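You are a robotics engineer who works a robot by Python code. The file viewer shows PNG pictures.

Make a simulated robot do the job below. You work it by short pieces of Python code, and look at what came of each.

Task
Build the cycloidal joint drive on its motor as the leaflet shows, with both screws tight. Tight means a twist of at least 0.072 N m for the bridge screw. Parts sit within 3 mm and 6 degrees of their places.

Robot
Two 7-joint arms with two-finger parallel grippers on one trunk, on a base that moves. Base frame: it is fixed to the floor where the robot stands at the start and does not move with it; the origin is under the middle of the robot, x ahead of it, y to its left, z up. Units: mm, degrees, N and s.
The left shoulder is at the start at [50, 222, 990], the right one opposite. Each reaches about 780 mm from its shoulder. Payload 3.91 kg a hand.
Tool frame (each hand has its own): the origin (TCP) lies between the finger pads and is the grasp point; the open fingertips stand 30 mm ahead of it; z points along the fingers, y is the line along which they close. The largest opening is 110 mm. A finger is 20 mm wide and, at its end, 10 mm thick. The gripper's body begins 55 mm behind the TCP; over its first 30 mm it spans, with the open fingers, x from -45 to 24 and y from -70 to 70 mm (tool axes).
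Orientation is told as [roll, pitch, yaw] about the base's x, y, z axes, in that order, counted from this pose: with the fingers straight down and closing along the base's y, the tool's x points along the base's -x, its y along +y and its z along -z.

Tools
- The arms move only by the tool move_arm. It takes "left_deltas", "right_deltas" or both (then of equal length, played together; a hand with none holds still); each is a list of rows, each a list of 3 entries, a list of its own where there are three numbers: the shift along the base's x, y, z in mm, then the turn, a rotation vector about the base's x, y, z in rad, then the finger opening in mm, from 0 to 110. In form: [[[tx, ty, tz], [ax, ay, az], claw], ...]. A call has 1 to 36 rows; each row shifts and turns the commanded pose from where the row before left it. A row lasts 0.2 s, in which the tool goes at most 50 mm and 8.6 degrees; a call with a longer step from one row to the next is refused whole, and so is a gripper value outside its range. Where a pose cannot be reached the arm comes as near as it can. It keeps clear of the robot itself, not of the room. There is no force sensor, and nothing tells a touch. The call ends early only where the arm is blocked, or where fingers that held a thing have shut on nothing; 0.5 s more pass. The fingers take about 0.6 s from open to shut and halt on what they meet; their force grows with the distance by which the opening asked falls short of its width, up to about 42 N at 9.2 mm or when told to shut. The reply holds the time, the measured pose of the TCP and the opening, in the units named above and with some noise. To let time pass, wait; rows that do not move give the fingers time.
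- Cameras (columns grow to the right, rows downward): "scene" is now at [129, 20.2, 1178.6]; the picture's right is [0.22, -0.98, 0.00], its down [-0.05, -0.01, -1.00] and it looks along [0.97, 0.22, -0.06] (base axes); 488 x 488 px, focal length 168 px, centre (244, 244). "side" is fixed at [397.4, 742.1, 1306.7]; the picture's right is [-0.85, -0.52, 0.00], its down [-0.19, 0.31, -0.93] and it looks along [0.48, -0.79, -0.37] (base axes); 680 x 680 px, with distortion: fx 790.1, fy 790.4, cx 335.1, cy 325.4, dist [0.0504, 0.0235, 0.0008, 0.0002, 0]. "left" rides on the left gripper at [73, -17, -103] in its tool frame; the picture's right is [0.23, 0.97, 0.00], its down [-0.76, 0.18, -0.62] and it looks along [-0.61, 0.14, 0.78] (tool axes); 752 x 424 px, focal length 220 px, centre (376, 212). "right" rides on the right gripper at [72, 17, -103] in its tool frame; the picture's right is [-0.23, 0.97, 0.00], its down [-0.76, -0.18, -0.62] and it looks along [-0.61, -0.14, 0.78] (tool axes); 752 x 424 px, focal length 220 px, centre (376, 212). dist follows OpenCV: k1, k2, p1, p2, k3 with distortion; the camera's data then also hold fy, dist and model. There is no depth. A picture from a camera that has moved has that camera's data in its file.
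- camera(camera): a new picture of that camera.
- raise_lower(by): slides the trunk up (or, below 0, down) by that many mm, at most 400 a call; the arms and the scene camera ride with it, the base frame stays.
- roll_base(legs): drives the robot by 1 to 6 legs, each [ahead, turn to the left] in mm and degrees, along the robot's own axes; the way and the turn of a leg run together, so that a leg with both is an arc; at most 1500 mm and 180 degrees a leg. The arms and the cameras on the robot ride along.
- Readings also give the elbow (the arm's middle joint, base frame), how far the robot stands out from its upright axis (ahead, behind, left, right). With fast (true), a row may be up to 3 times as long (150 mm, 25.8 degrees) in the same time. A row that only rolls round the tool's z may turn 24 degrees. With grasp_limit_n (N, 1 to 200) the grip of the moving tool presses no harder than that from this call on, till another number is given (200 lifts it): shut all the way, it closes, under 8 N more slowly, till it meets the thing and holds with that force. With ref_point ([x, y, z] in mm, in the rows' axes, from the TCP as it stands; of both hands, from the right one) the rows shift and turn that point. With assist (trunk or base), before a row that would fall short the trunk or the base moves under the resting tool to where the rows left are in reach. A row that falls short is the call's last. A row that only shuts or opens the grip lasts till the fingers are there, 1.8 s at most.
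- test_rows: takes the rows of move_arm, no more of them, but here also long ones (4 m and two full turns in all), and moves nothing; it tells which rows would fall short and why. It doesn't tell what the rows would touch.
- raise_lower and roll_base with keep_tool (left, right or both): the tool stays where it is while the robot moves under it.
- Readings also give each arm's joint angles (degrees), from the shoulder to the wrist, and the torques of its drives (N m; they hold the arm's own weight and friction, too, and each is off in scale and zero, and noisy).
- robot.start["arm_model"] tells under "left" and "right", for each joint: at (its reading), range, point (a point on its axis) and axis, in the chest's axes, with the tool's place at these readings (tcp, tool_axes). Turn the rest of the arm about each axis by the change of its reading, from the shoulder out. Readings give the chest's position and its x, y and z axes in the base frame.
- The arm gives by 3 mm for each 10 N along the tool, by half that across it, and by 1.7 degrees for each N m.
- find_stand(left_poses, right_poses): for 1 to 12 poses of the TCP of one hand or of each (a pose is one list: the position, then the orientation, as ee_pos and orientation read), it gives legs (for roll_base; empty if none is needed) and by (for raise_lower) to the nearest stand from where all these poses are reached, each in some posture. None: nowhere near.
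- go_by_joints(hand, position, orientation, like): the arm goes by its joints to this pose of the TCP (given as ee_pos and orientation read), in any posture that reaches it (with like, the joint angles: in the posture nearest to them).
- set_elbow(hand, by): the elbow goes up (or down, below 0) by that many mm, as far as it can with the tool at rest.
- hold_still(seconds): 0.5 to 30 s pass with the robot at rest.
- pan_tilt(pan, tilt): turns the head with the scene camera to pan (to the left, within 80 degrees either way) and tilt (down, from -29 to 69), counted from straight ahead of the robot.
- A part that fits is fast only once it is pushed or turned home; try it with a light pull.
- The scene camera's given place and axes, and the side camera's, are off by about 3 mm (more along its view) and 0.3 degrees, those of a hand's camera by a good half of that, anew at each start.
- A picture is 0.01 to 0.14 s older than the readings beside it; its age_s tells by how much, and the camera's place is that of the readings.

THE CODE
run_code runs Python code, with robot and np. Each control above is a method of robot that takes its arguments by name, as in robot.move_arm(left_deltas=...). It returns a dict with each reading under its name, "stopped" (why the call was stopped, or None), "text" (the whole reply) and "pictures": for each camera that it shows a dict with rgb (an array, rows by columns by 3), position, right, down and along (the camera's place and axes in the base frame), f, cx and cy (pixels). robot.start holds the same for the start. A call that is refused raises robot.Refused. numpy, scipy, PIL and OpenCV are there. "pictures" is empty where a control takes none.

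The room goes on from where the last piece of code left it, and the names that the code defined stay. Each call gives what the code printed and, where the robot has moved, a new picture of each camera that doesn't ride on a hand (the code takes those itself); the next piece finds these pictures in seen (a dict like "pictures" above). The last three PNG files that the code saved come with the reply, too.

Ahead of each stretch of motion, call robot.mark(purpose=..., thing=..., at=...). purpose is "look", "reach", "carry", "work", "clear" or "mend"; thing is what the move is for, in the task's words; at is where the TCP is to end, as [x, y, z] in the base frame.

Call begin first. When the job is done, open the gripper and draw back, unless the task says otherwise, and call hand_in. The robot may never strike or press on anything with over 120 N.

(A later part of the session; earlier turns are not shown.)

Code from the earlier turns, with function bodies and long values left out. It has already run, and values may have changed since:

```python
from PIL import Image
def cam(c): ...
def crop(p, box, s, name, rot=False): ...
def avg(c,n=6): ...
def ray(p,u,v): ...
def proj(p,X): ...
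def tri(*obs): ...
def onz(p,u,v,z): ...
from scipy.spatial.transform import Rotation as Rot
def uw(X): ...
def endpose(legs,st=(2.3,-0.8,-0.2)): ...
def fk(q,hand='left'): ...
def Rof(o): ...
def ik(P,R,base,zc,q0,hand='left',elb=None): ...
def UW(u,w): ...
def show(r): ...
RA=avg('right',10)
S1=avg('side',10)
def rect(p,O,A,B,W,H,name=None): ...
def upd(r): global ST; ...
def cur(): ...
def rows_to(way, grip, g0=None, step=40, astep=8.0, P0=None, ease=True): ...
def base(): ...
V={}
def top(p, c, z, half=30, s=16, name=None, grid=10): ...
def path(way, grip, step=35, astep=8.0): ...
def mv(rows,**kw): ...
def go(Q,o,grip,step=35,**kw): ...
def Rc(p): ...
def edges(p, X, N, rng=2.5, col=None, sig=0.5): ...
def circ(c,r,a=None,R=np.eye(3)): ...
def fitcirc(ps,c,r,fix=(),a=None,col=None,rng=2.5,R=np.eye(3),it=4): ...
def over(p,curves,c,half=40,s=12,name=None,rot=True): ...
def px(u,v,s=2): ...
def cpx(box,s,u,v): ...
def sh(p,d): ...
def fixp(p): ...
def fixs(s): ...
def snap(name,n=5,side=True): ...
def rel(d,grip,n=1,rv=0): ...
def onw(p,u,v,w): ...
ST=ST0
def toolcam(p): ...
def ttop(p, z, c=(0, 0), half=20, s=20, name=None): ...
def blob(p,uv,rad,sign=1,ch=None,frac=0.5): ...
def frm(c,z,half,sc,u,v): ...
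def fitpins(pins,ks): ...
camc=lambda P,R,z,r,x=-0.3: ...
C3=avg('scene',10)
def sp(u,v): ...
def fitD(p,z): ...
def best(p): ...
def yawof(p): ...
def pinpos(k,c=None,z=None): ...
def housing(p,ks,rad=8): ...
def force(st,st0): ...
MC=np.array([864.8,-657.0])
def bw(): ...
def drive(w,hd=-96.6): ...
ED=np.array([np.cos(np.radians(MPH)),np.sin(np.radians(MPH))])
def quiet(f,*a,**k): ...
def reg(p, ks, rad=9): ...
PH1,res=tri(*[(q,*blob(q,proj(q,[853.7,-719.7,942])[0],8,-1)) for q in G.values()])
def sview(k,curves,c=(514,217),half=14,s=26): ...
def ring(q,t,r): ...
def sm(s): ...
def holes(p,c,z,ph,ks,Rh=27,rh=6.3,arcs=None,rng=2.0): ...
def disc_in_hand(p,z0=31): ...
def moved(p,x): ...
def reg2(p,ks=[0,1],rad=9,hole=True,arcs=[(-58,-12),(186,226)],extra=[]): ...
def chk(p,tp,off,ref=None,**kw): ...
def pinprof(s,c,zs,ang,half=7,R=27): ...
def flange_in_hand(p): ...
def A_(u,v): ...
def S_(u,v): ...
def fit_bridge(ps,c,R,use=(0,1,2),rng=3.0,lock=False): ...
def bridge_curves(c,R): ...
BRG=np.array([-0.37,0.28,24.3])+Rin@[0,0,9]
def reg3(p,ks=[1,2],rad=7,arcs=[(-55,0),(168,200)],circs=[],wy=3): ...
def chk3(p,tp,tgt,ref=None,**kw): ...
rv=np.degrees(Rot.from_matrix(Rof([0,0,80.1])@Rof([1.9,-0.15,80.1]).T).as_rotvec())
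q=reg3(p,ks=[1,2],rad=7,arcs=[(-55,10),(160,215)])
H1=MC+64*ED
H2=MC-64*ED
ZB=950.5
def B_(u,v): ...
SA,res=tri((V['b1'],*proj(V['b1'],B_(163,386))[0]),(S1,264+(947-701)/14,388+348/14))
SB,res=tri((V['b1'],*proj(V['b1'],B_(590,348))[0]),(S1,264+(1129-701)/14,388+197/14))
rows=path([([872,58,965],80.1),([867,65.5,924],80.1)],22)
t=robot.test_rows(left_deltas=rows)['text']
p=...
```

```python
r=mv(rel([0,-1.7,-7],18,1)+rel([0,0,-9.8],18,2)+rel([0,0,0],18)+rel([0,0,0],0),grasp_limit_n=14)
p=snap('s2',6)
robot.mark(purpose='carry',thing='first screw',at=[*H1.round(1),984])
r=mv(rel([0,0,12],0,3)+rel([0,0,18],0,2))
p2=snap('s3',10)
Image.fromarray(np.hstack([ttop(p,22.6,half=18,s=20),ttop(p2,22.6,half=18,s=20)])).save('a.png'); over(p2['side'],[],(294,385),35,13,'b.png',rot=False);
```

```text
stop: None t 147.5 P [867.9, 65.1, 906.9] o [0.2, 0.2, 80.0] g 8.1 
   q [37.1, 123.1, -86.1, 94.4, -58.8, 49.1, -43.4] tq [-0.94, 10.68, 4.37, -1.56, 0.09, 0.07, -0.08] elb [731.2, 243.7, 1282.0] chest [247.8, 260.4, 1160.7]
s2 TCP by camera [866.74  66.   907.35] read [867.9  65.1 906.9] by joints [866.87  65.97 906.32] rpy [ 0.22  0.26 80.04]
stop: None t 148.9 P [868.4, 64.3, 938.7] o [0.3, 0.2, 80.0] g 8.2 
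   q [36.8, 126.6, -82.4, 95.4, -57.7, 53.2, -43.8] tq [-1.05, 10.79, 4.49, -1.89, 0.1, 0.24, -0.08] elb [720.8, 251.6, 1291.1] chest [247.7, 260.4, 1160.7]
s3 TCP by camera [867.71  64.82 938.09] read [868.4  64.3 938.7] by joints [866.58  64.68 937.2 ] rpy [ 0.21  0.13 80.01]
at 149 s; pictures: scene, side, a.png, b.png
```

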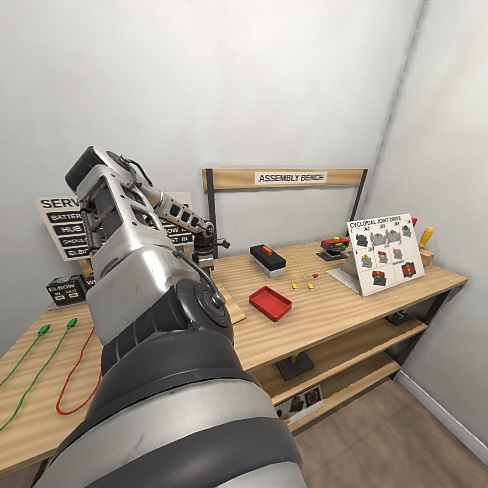

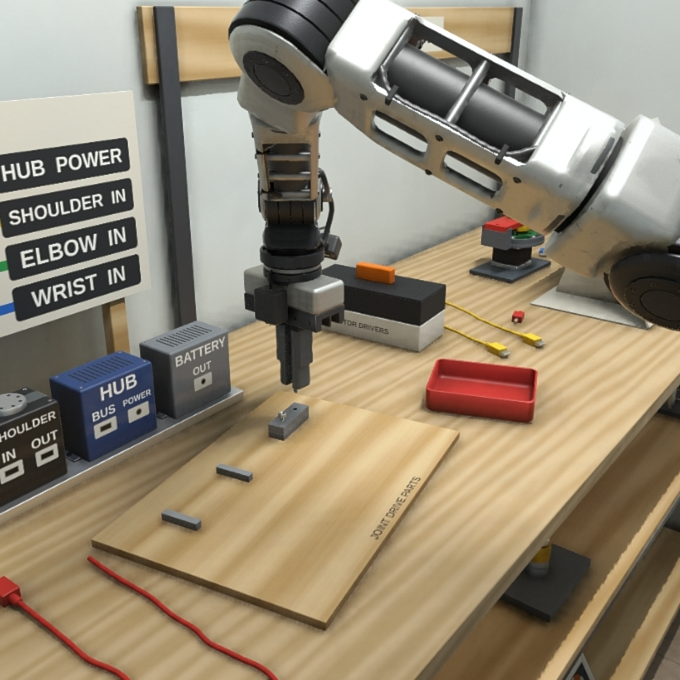

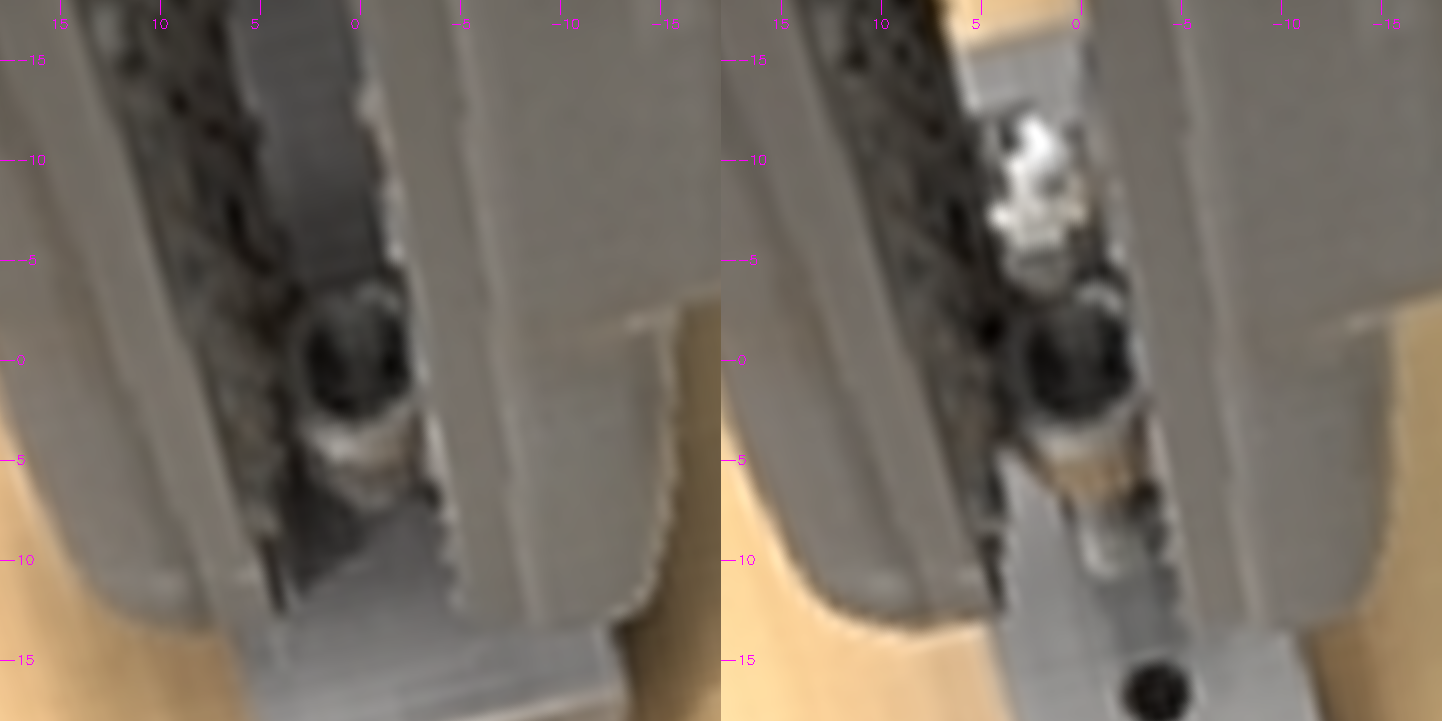

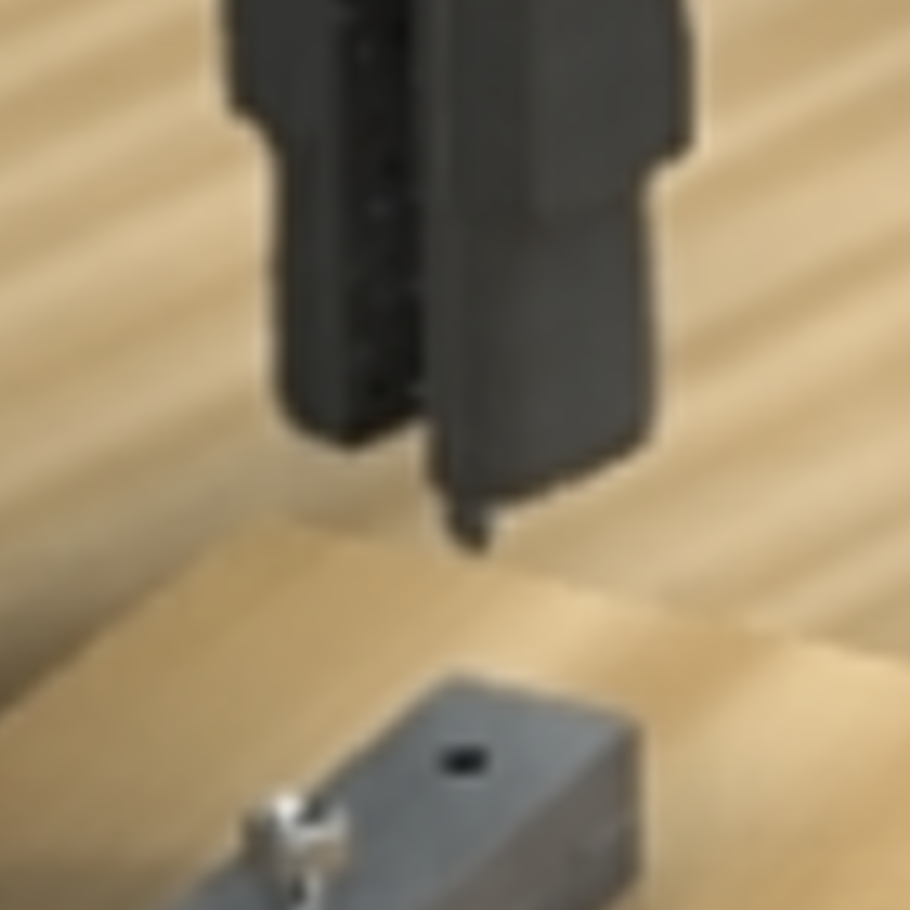

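```python
SCR=np.array([0.1,0.2,40.6])
print(uw(H1),uw(H2))
r=go([*UW(930,bw()[1]-232),1025],80.1,0,step=25)
drive(-385,-96.2)
r=go([*(H1+[0.2,0]),997],80.1,0,step=12)
p=snap('s4',8)
Image.fromarray(np.hstack([ttop(p2,22.6,half=18,s=20),ttop(p,22.6,half=18,s=20)])).save('a.png')
top(p,[856,-700],ZB,50,9,'b.png'); over(sm(p['side']),[],(529,207),25,18,'c.png',rot=False);
```

```text
[ 929.85 -618.77] [ 937.38 -490.99]
stop: None t 150.7 P [929.1, -48.5, 1023.5] o [-0.1, -0.3, 80.0] g 8.2 
   q [21.4, 109.5, -43.4, 61.2, -64.2, 81.8, -45.1] tq [2.42, 14.25, 5.14, -1.3, -0.01, 0.08, 0.01] elb [750.3, 172.2, 1245.0] chest [247.9, 260.2, 1160.7]
drive None [173.4, -412.2, -96.2] [ 218.95 -389.92] TCP [855.6, -721.7, 1023.9] [-0.2, -0.2, 80.1] g 8.2 elb [675.8, -501.7, 1248.8]
stop: None t 155.6 P [853.1, -722.6, 996.7] o [-0.2, -0.2, 80.1] g 8.2 
   q [22.7, 108.6, -48.2, 63.0, -63.4, 77.4, -44.7] tq [1.39, 13.84, 5.38, -1.64, -0.07, 0.25, 0.0] elb [675.9, -502.2, 1240.4] chest [173.3, -413.9, 1162.5]
s4 TCP by camera [ 854.1  -722.01  998.22] read [ 853.1 -722.6  996.7] by joints [ 853.05 -721.95  998.25] rpy [-0.13 -0.2  80.04]
at 156 s; pictures: scene, side, a.png, b.png, c.png
```

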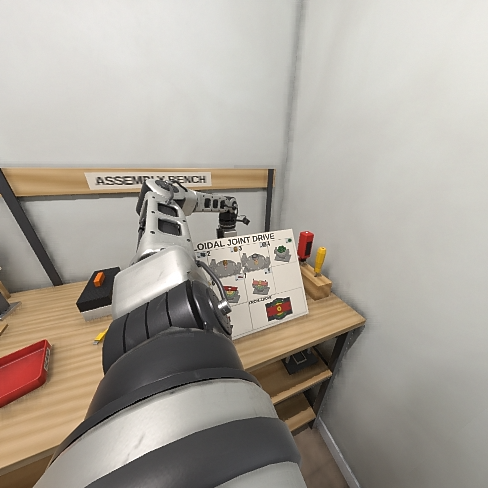

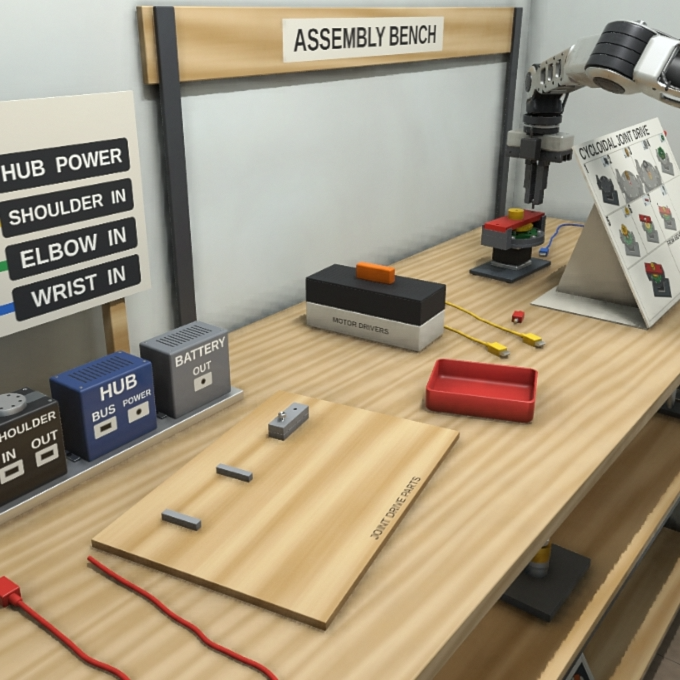

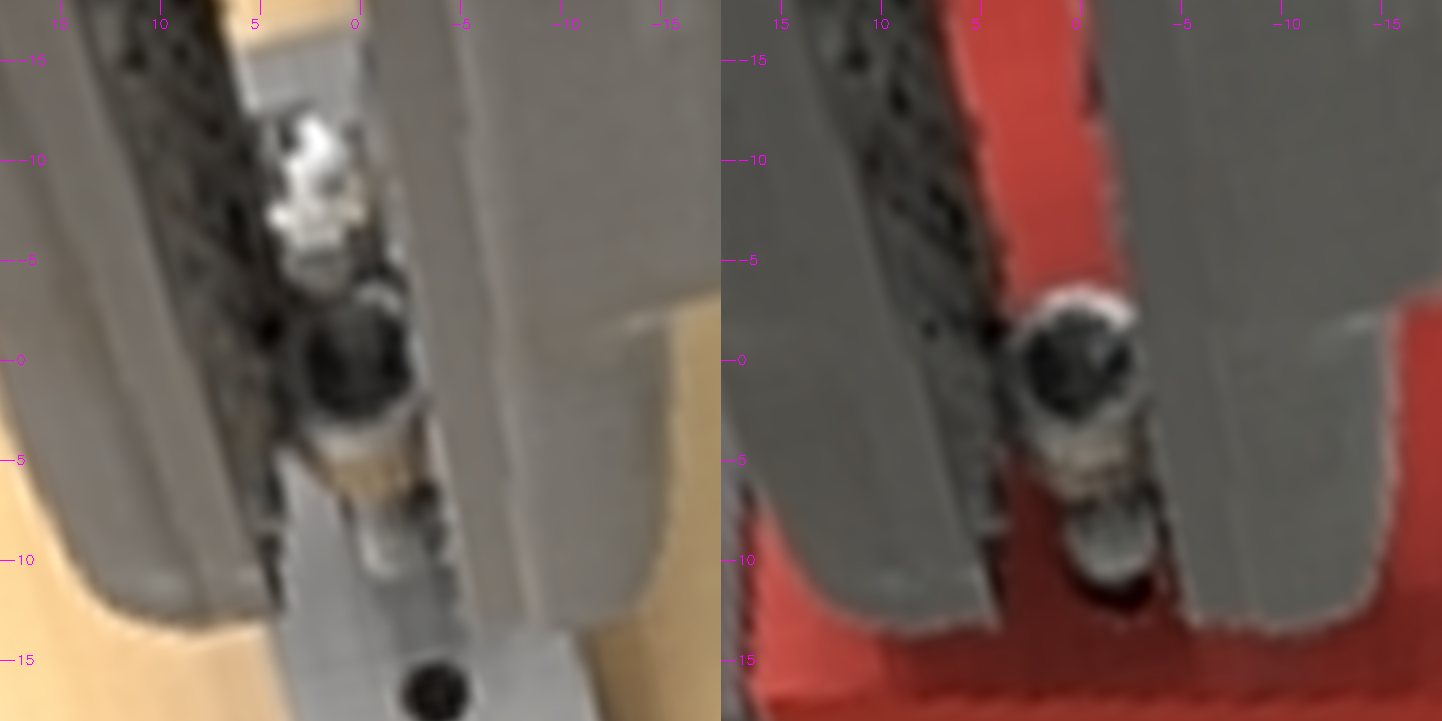

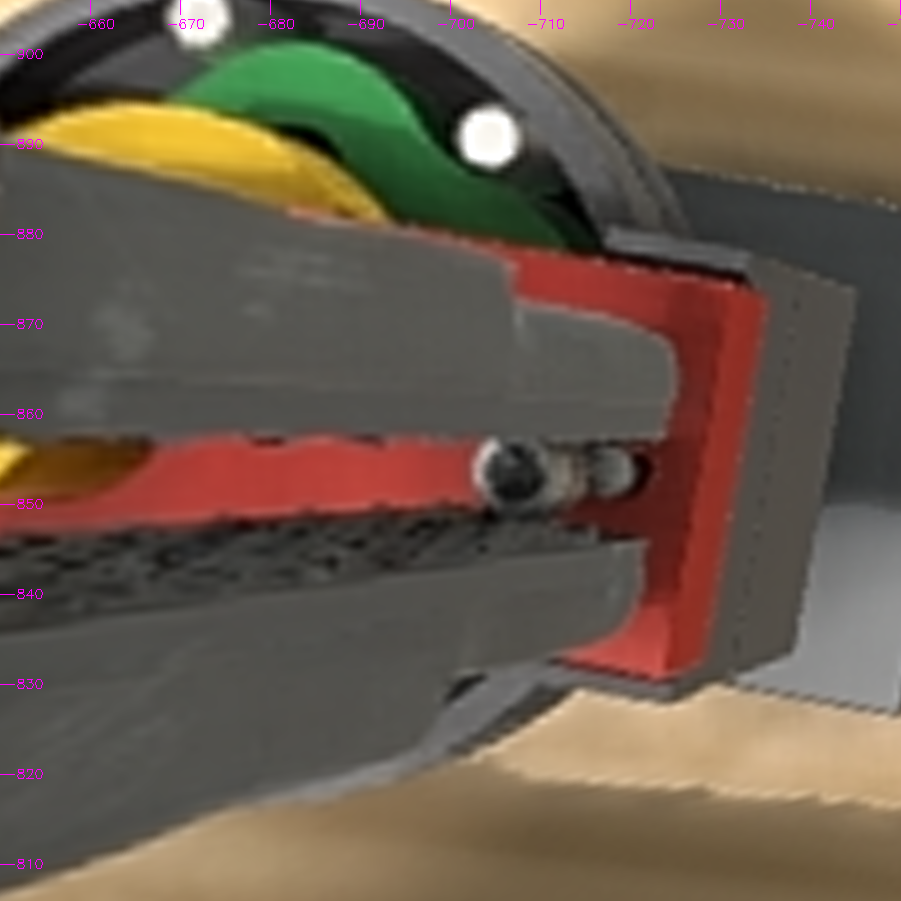

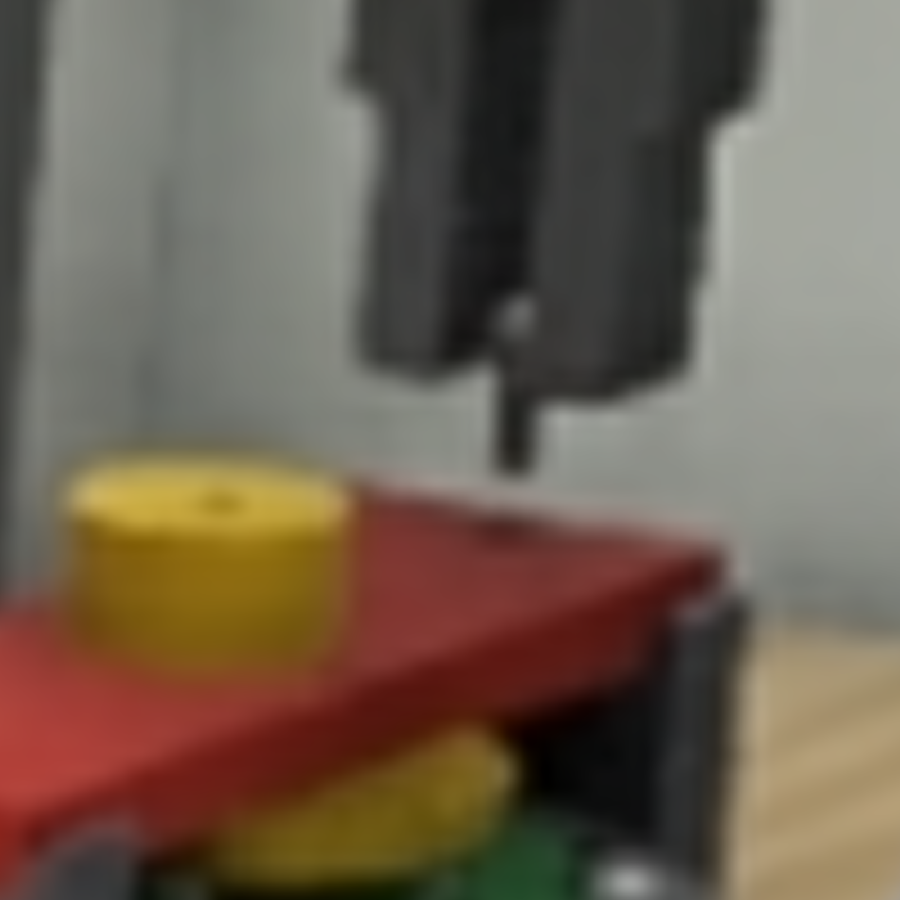

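```python
r=mv(rel([0,2.1,-5.2],0,2))
p=snap('s5',8)
ttop(p,42,half=12,s=30,name='a.png'); over(sm(p['side']),[],(529,210),18,24,'c.png',rot=False);
def end_reg(p,sx=1,z=ZB):
    # place of the bridge's end (its top end edge and its two long edges) seen from p, at height z
    L=np.array([*ED,0])*sx; W=np.array([-L[1],L[0],0]); C=np.array([*MC,z]); t=np.linspace(0,1,14)[:,None]
    out=[]
    for a,b,n in [(72*L-19*W,72*L+19*W,L),(65*L+22*W,71*L+22*W,W),(65*L-22*W,71*L-22*W,-W)]:
        X=C+a*(1-t)+b*t; e,_,w=edges(p,X,np.tile(n,(14,1)),2.5,None if n is L else [-1,.5,.5]); Y=np.array([onz(p,*u,z) for u in e]); out.append(np.median((Y-X)@n))
    return np.array(out)
print(end_reg(p),p['Pc']+p['Rt']@SCR,H1)
```

```text
stop: None t 156.2 P [852.9, -719.7, 990.5] o [-0.2, -0.3, 80.1] g 8.2 
   q [23.1, 108.8, -49.8, 63.8, -62.9, 76.2, -44.7] tq [2.14, 13.84, 5.18, -1.45, 0.08, 0.09, -0.01] elb [676.1, -500.8, 1242.2] chest [173.4, -413.9, 1162.5]
s5 TCP by camera [ 852.25 -719.65  990.63] read [ 852.9 -719.7  990.5] by joints [ 852.49 -719.69  992.74] rpy [-0.24 -0.31 80.09]
[ 0.51 -0.78  0.96] [ 852.24 -719.52  950.03] [ 853.83 -720.05]
at 156 s; pictures: scene, side, a.png, c.png
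```

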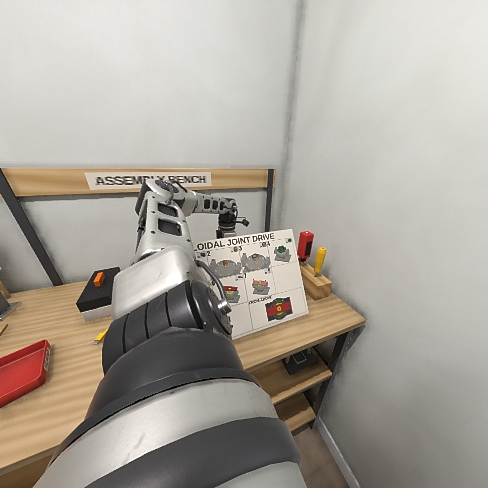

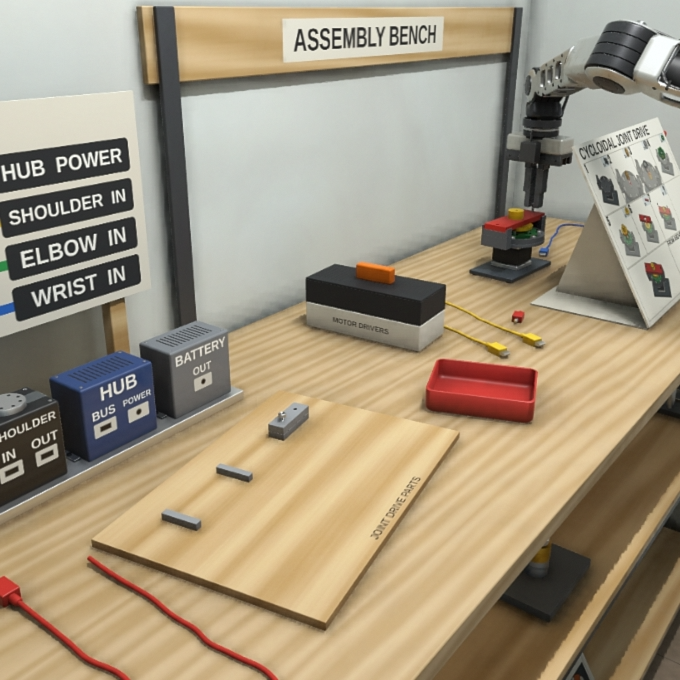

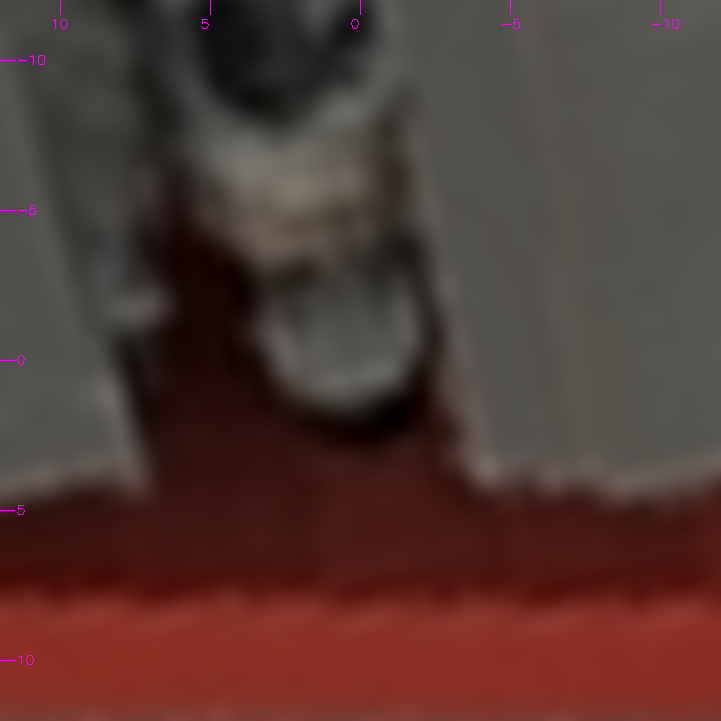

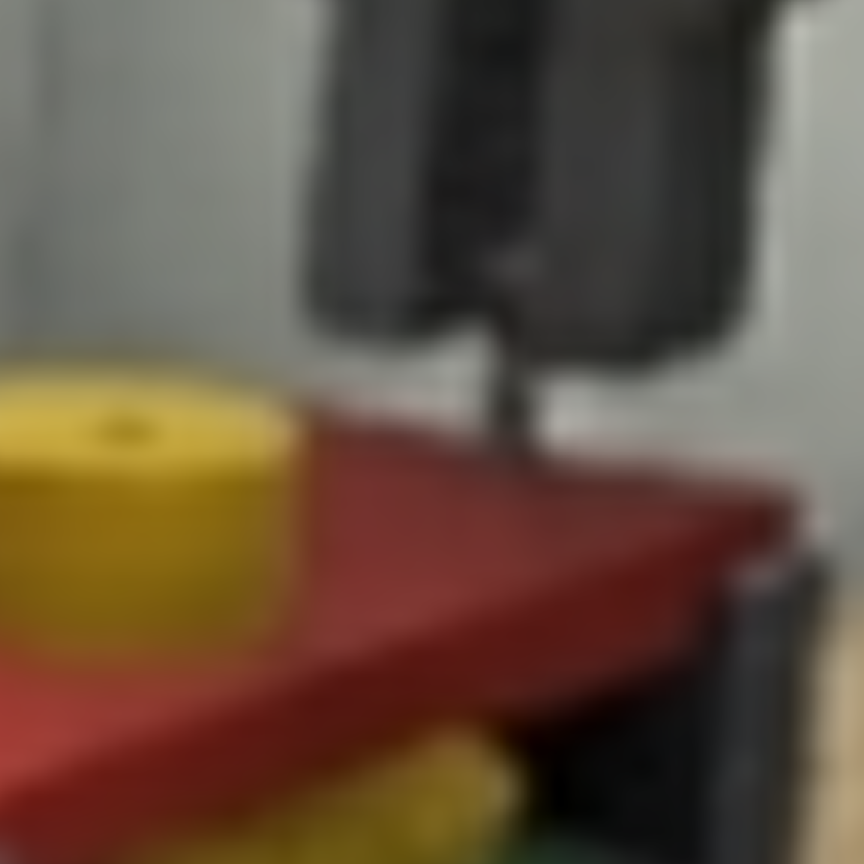

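```python
robot.mark(purpose='work',thing='first screw',at=[*H1.round(1),982])
r=mv(rel([0.35,0,-1],0,1)+rel([0,0,-5],0,3))
p=snap('s6',5); print('F',force(ST,V['s5']['st']))
if force(ST,V['s5']['st'])[2]<3:
    r=mv(rel([0,0,-5.5],0,3))
    p=snap('s7',8); print('F',force(ST,V['s5']['st']))
Image.fromarray(np.hstack([ttop(V['s6'],22.6,half=18,s=20),ttop(p,22.6,half=18,s=20)])).save('a.png'); over(sm(p['side']),[],(529,210),18,24,'c.png',rot=False);
```

```text
stop: None t 157.3 P [854.7, -719.8, 986.3] o [-0.2, -0.2, 80.1] g 8.2 
   q [23.0, 108.2, -50.2, 63.5, -62.9, 75.6, -44.9] tq [1.82, 13.12, 5.03, -1.84, 0.01, 0.09, -0.08] elb [676.5, -501.1, 1239.8] chest [173.3, -413.9, 1162.5]
s6 TCP by camera [ 853.66 -719.76  985.7 ] read [ 854.7 -719.8  986.3] by joints [ 852.98 -720.18  986.82] rpy [-0.19 -0.13 80.21]
F [-0.44 -0.17  0.91]
stop: None t 158.2 P [854.0, -719.3, 980.4] o [-0.2, -0.2, 80.1] g 8.3 
   q [23.1, 108.1, -51.0, 63.7, -62.7, 74.8, -44.8] tq [1.97, 13.17, 4.59, -1.45, 0.24, 0.56, -0.09] elb [673.7, -501.0, 1235.2] chest [173.5, -414.0, 1162.5]
s7 TCP by camera [ 853.1  -720.66  981.5 ] read [ 854.  -719.3  980.4] by joints [ 853.49 -719.47  982.5 ] rpy [-0.25 -0.13 80.11]
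F [ 1.87 -1.64  0.39]
at 158 s; pictures: scene, side, a.png, c.png
```

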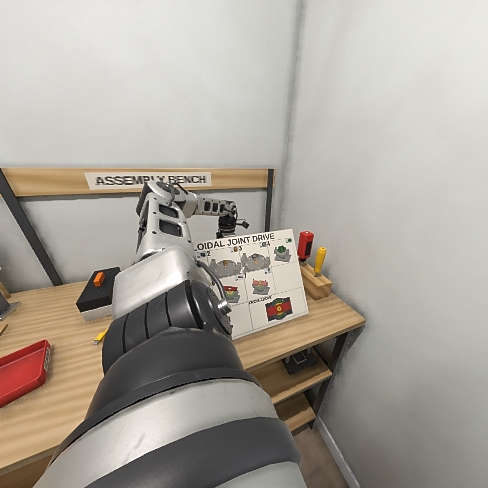

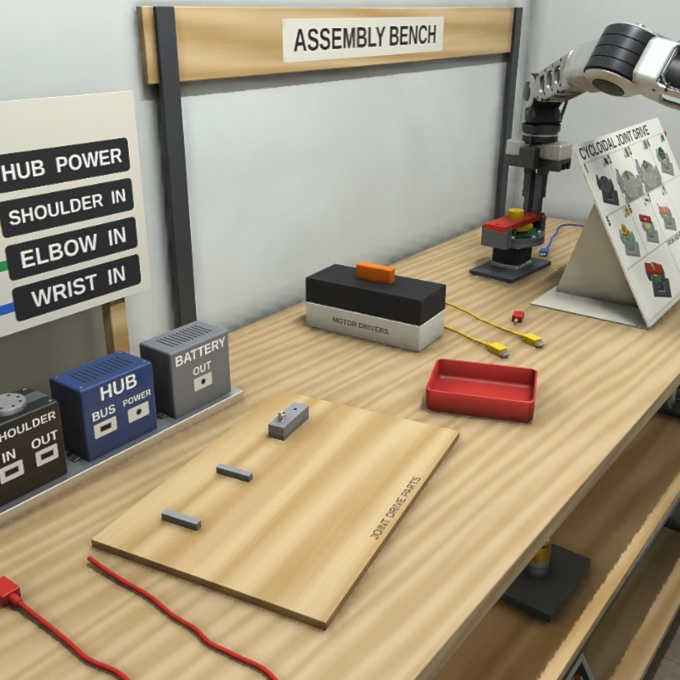

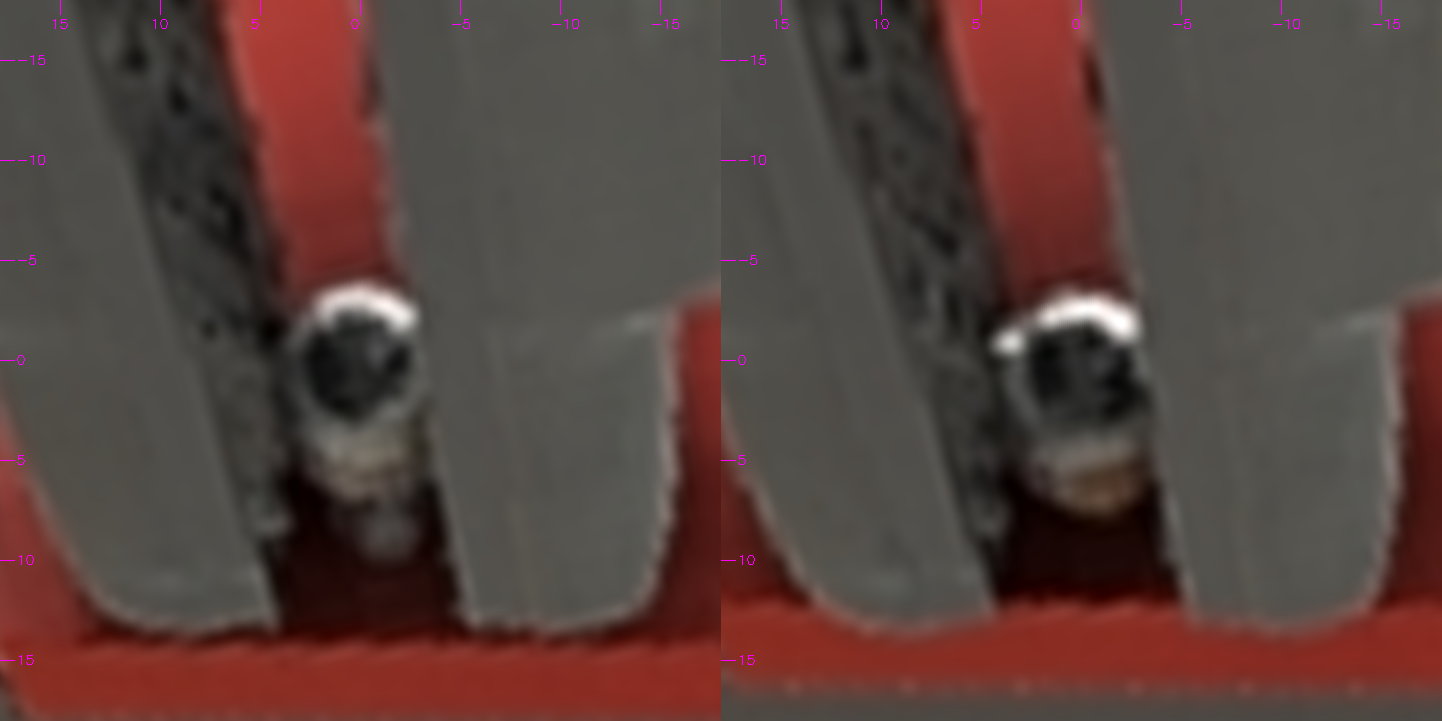

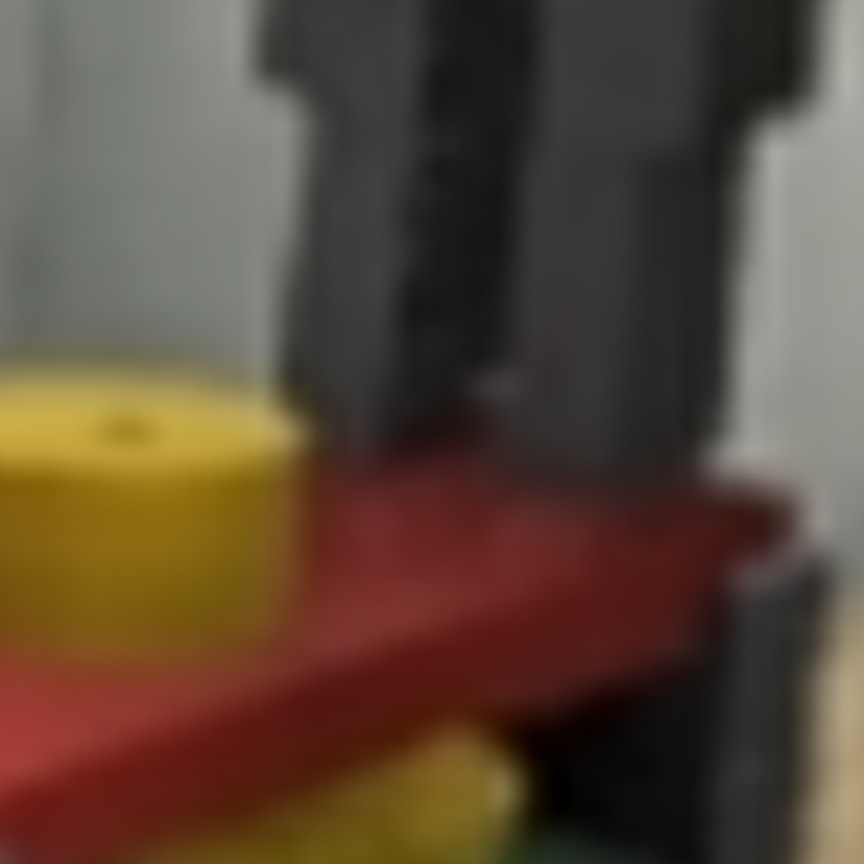

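```python
robot.mark(purpose='clear',thing='first screw',at=[854,-720,1020])
r=mv(rel([0,0,0],22)+rel([0,0,40],22,3))
p=snap('s8',8)
top(p,[856,-700],ZB,50,9,'b.png'); over(sm(p['side']),[],(525,212),25,18,'c.png',rot=False); top(p,H1,959.5,12,30,'a.png');
```

```text
stop: None t 159.6 P [853.3, -719.8, 1019.7] o [-0.2, -0.2, 80.1] g 22.3 
   q [22.5, 110.6, -46.2, 63.0, -62.9, 80.1, -45.0] tq [1.36, 13.5, 5.33, -1.99, 0.05, 0.18, -0.07] elb [673.1, -499.4, 1251.4] chest [173.3, -413.9, 1162.5]
s8 TCP by camera [ 853.08 -720.12 1021.1 ] read [ 853.3 -719.8 1019.7] by joints [ 852.29 -719.4  1021.51] rpy [-0.09 -0.18 80.06]
at 160 s; pictures: scene, side, b.png, c.png, a.png
```

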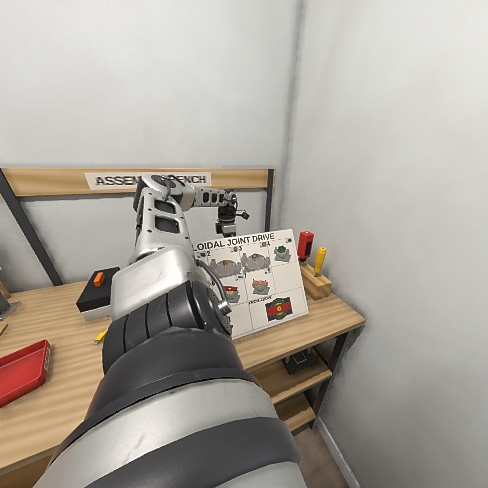

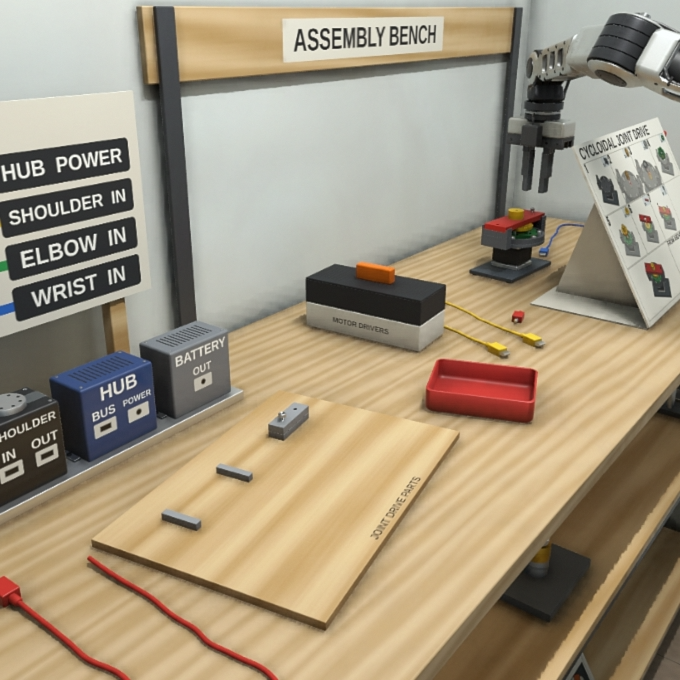

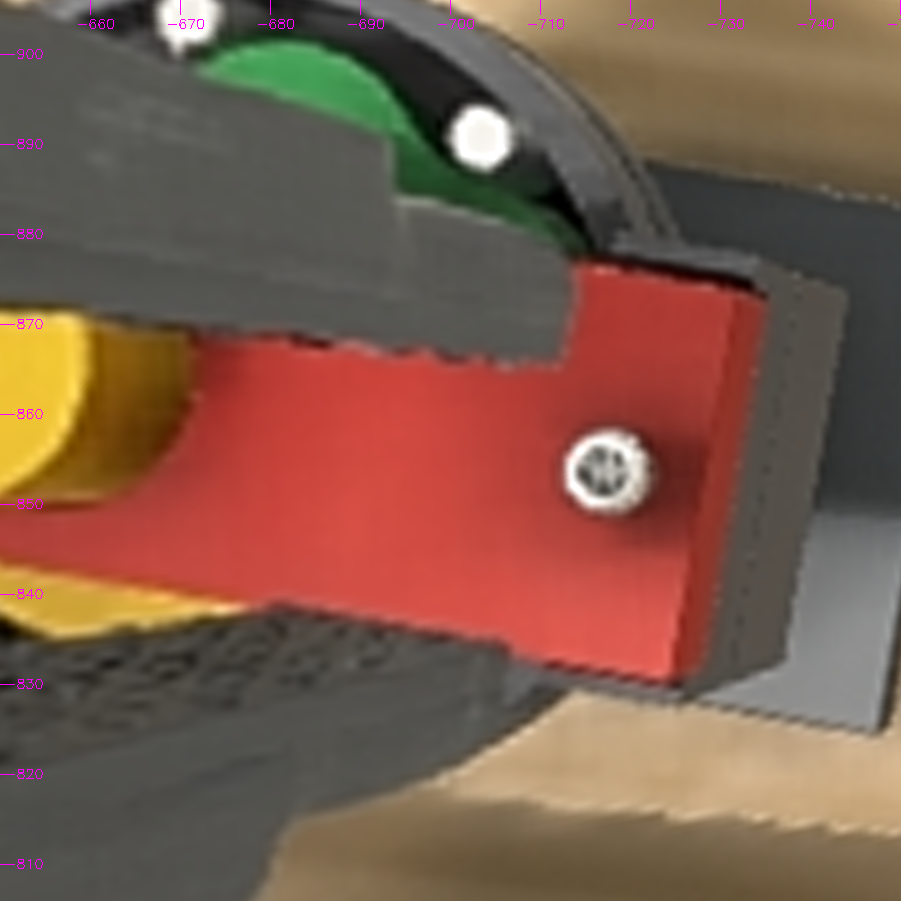

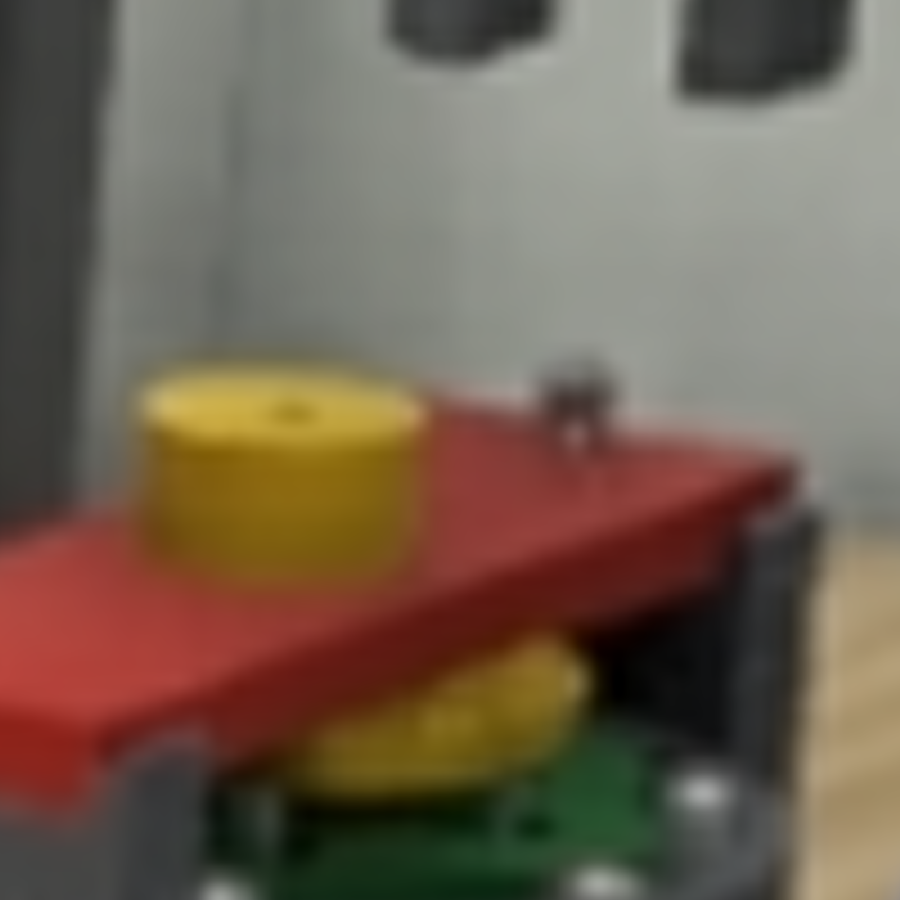

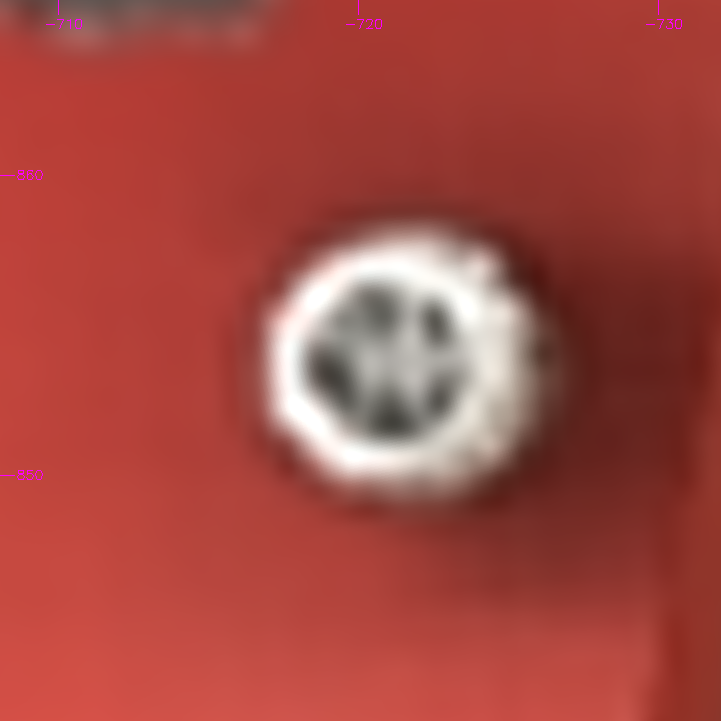

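```python
C4=avg('scene',10); RB=avg('right',8)
robot.mark(purpose='reach',thing='second screw',at=[864.5,95.6,907])
drive(320)
rows=path([([870,88,965],80.1),([864.5,95.6,921],80.1)],20); t=robot.test_rows(left_deltas=rows)['text']; print(t)
if t.startswith('every'):
    r=mv(rows)
    p=snap('t1',8); print(best(p))
    Image.fromarray(np.hstack([ttop(V['s1'],39.4,half=20,s=18),ttop(p,best(p)[2]-884.5,half=20,s=18)])).save('a.png'); over(p['side'],[],(284,405),40,11,'b.png',rot=False);
```

```text
drive None [255.0, 292.4, -96.9] [220.26 319.39] TCP [930.8, -21.0, 1020.2] [-0.2, -0.2, 79.5] g 22.3 elb [752.9, 203.2, 1250.9]
every row is in reach
stop: None t 165.3 P [865.1, 96.6, 920.7] o [0.0, 0.3, 79.9] g 19.4 
   q [36.8, 126.2, -85.1, 97.6, -58.8, 49.3, -42.1] tq [-2.08, 10.47, 4.96, -1.39, 0.01, 0.22, -0.02] elb [730.8, 276.8, 1289.1] chest [254.7, 291.5, 1161.7]
t1 TCP by camera [864.26  95.93 921.99] read [865.1  96.6 920.7] by joints [864.27  95.56 921.31] rpy [-0.05  0.31 79.91]
[864.54  96.03 921.33]
at 165 s; pictures: scene, side, a.png, b.png
```

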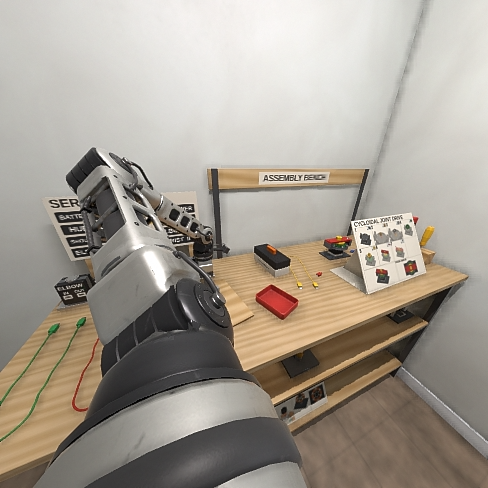

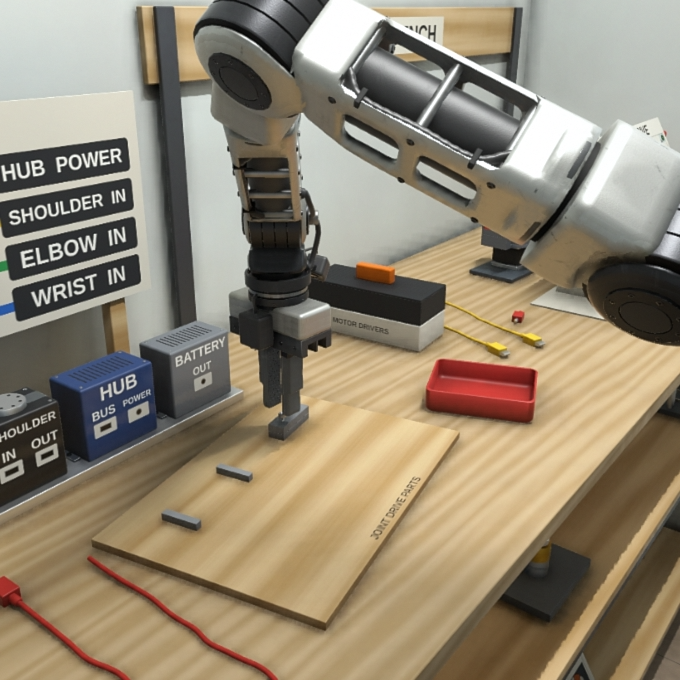

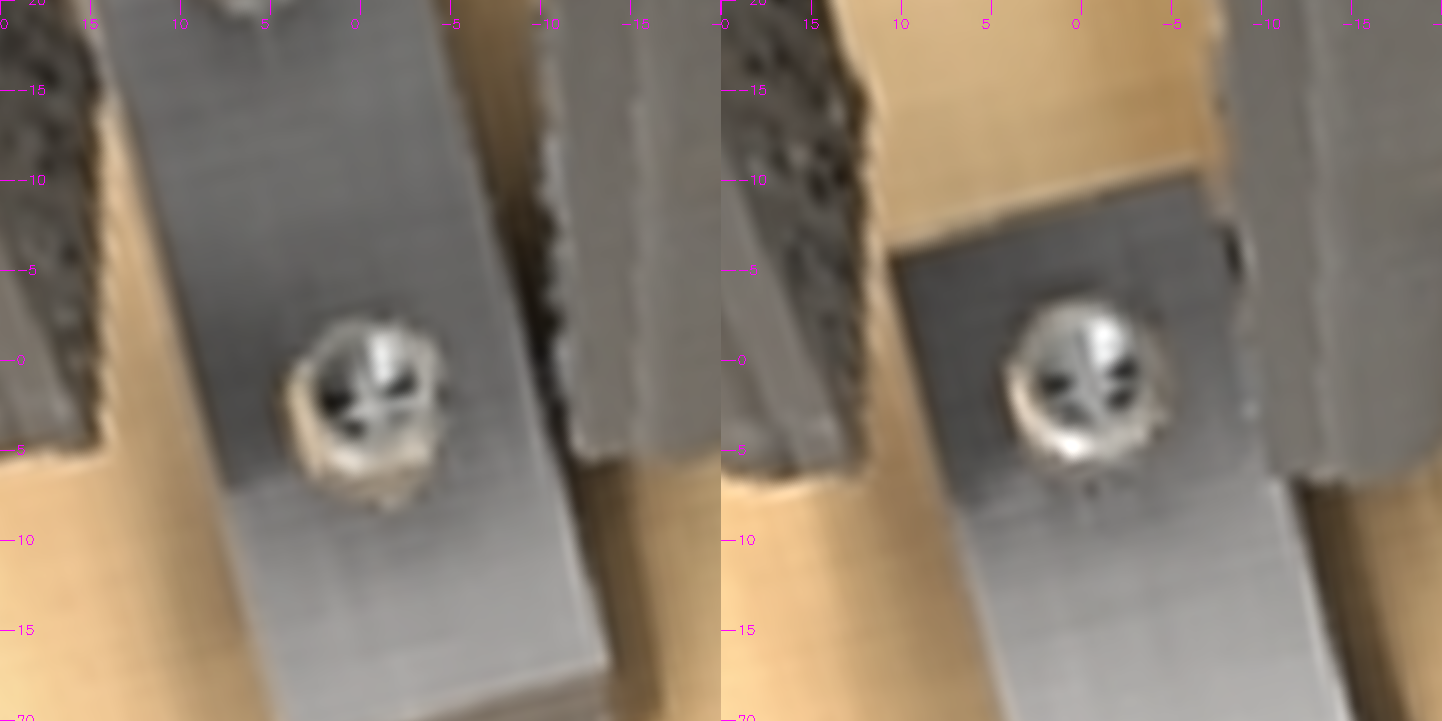

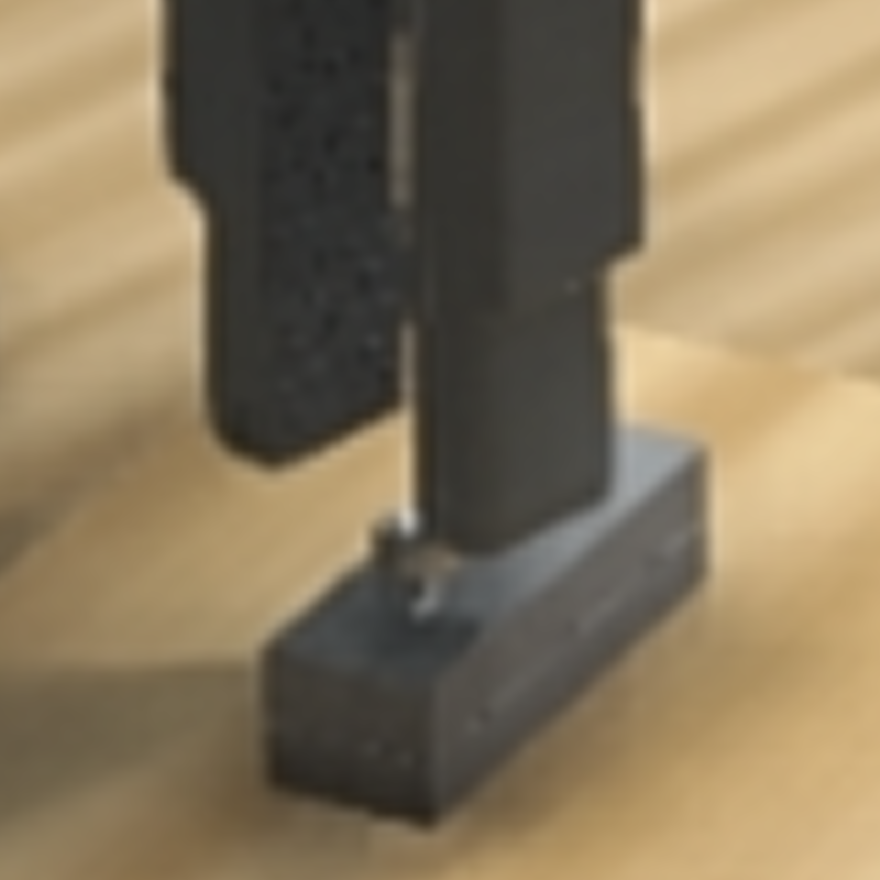

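```python
r=mv(rel([0.2,-0.75,-5],18,1)+rel([0,0,-8.8],18,2)+rel([0,0,0],18)+rel([0,0,0],0),grasp_limit_n=14)
robot.mark(purpose='carry',thing='second screw',at=[*H2.round(1),982])
r=mv(rel([0,0,12],0,3)+rel([0,0,18],0,2))
p2=snap('t3',10)
Image.fromarray(np.hstack([ttop(V['s3'],22.6,half=18,s=20),ttop(p2,23,half=18,s=20)])).save('a.png')
def c3(u,v): return 190+u/8-.5,215+v/8-.5
bx=(572,184,752,284)
for nm,a,b in [('red top',(985,124),(104,210)),('yellow top',(1108,241),(600,233)),('block corner',(1078,533),(1098,566)),('block corner2',(1187,507),(1170,424)),('red neck',(950,360),(640,528))]:
    X,res=tri((C3,*c3(*a)),(RA,*cpx(bx,8,*b))); print(nm,X,uw(X),res)
crop(C4,(280,215,350,310),10,'b.png'); crop(RB,(0,0,752,424),2,'c.png',True)
```

```text
stop: None t 167.4 P [864.0, 95.0, 907.1] o [0.1, 0.2, 79.9] g 8.1 
   q [36.6, 124.4, -86.3, 96.9, -59.2, 47.5, -41.8] tq [-1.53, 10.03, 4.47, -1.45, 0.02, 0.14, -0.03] elb [736.7, 271.5, 1285.4] chest [254.7, 291.6, 1161.7]
stop: None t 168.9 P [866.2, 94.8, 935.8] o [0.1, 0.2, 79.9] g 8.1 
   q [36.4, 128.0, -83.0, 97.9, -57.9, 51.6, -42.6] tq [-1.83, 9.63, 4.44, -1.68, 0.03, 0.11, -0.06] elb [725.4, 284.4, 1297.4] chest [254.8, 291.5, 1161.7]
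t3 TCP by camera [864.66  94.41 937.4 ] read [866.2  94.8 935.8] by joints [864.6   94.78 937.73] rpy [ 0.04  0.33 79.94]
red top [  762.28 -1063.74  1047.23] [ 877.8  -970.61] [array([-0. , -0.4]), array([-1.2, -0.5])]
yellow top [  660.93 -1050.18  1018.4 ] [ 775.56 -968.61] [array([ 0.1, -0.5]), array([-1.1, -0.7])]
block corner [ 590.44 -976.63  903.58] [ 697.2  -903.51] [array([ 0.2, -0.3]), array([-0.4, -0.5])]
block corner2 [  575.82 -1036.03   910.74] [ 689.4  -964.19] [array([ 0.3, -0.7]), array([-0.7, -0.9])]
red neck [  723.78 -1025.74   921.97] [ 835.24 -937.21] [array([ 0.3, -0.7]), array([-1.2, -1.1])]
at 169 s; pictures: scene, side, a.png, b.png, c.png
```

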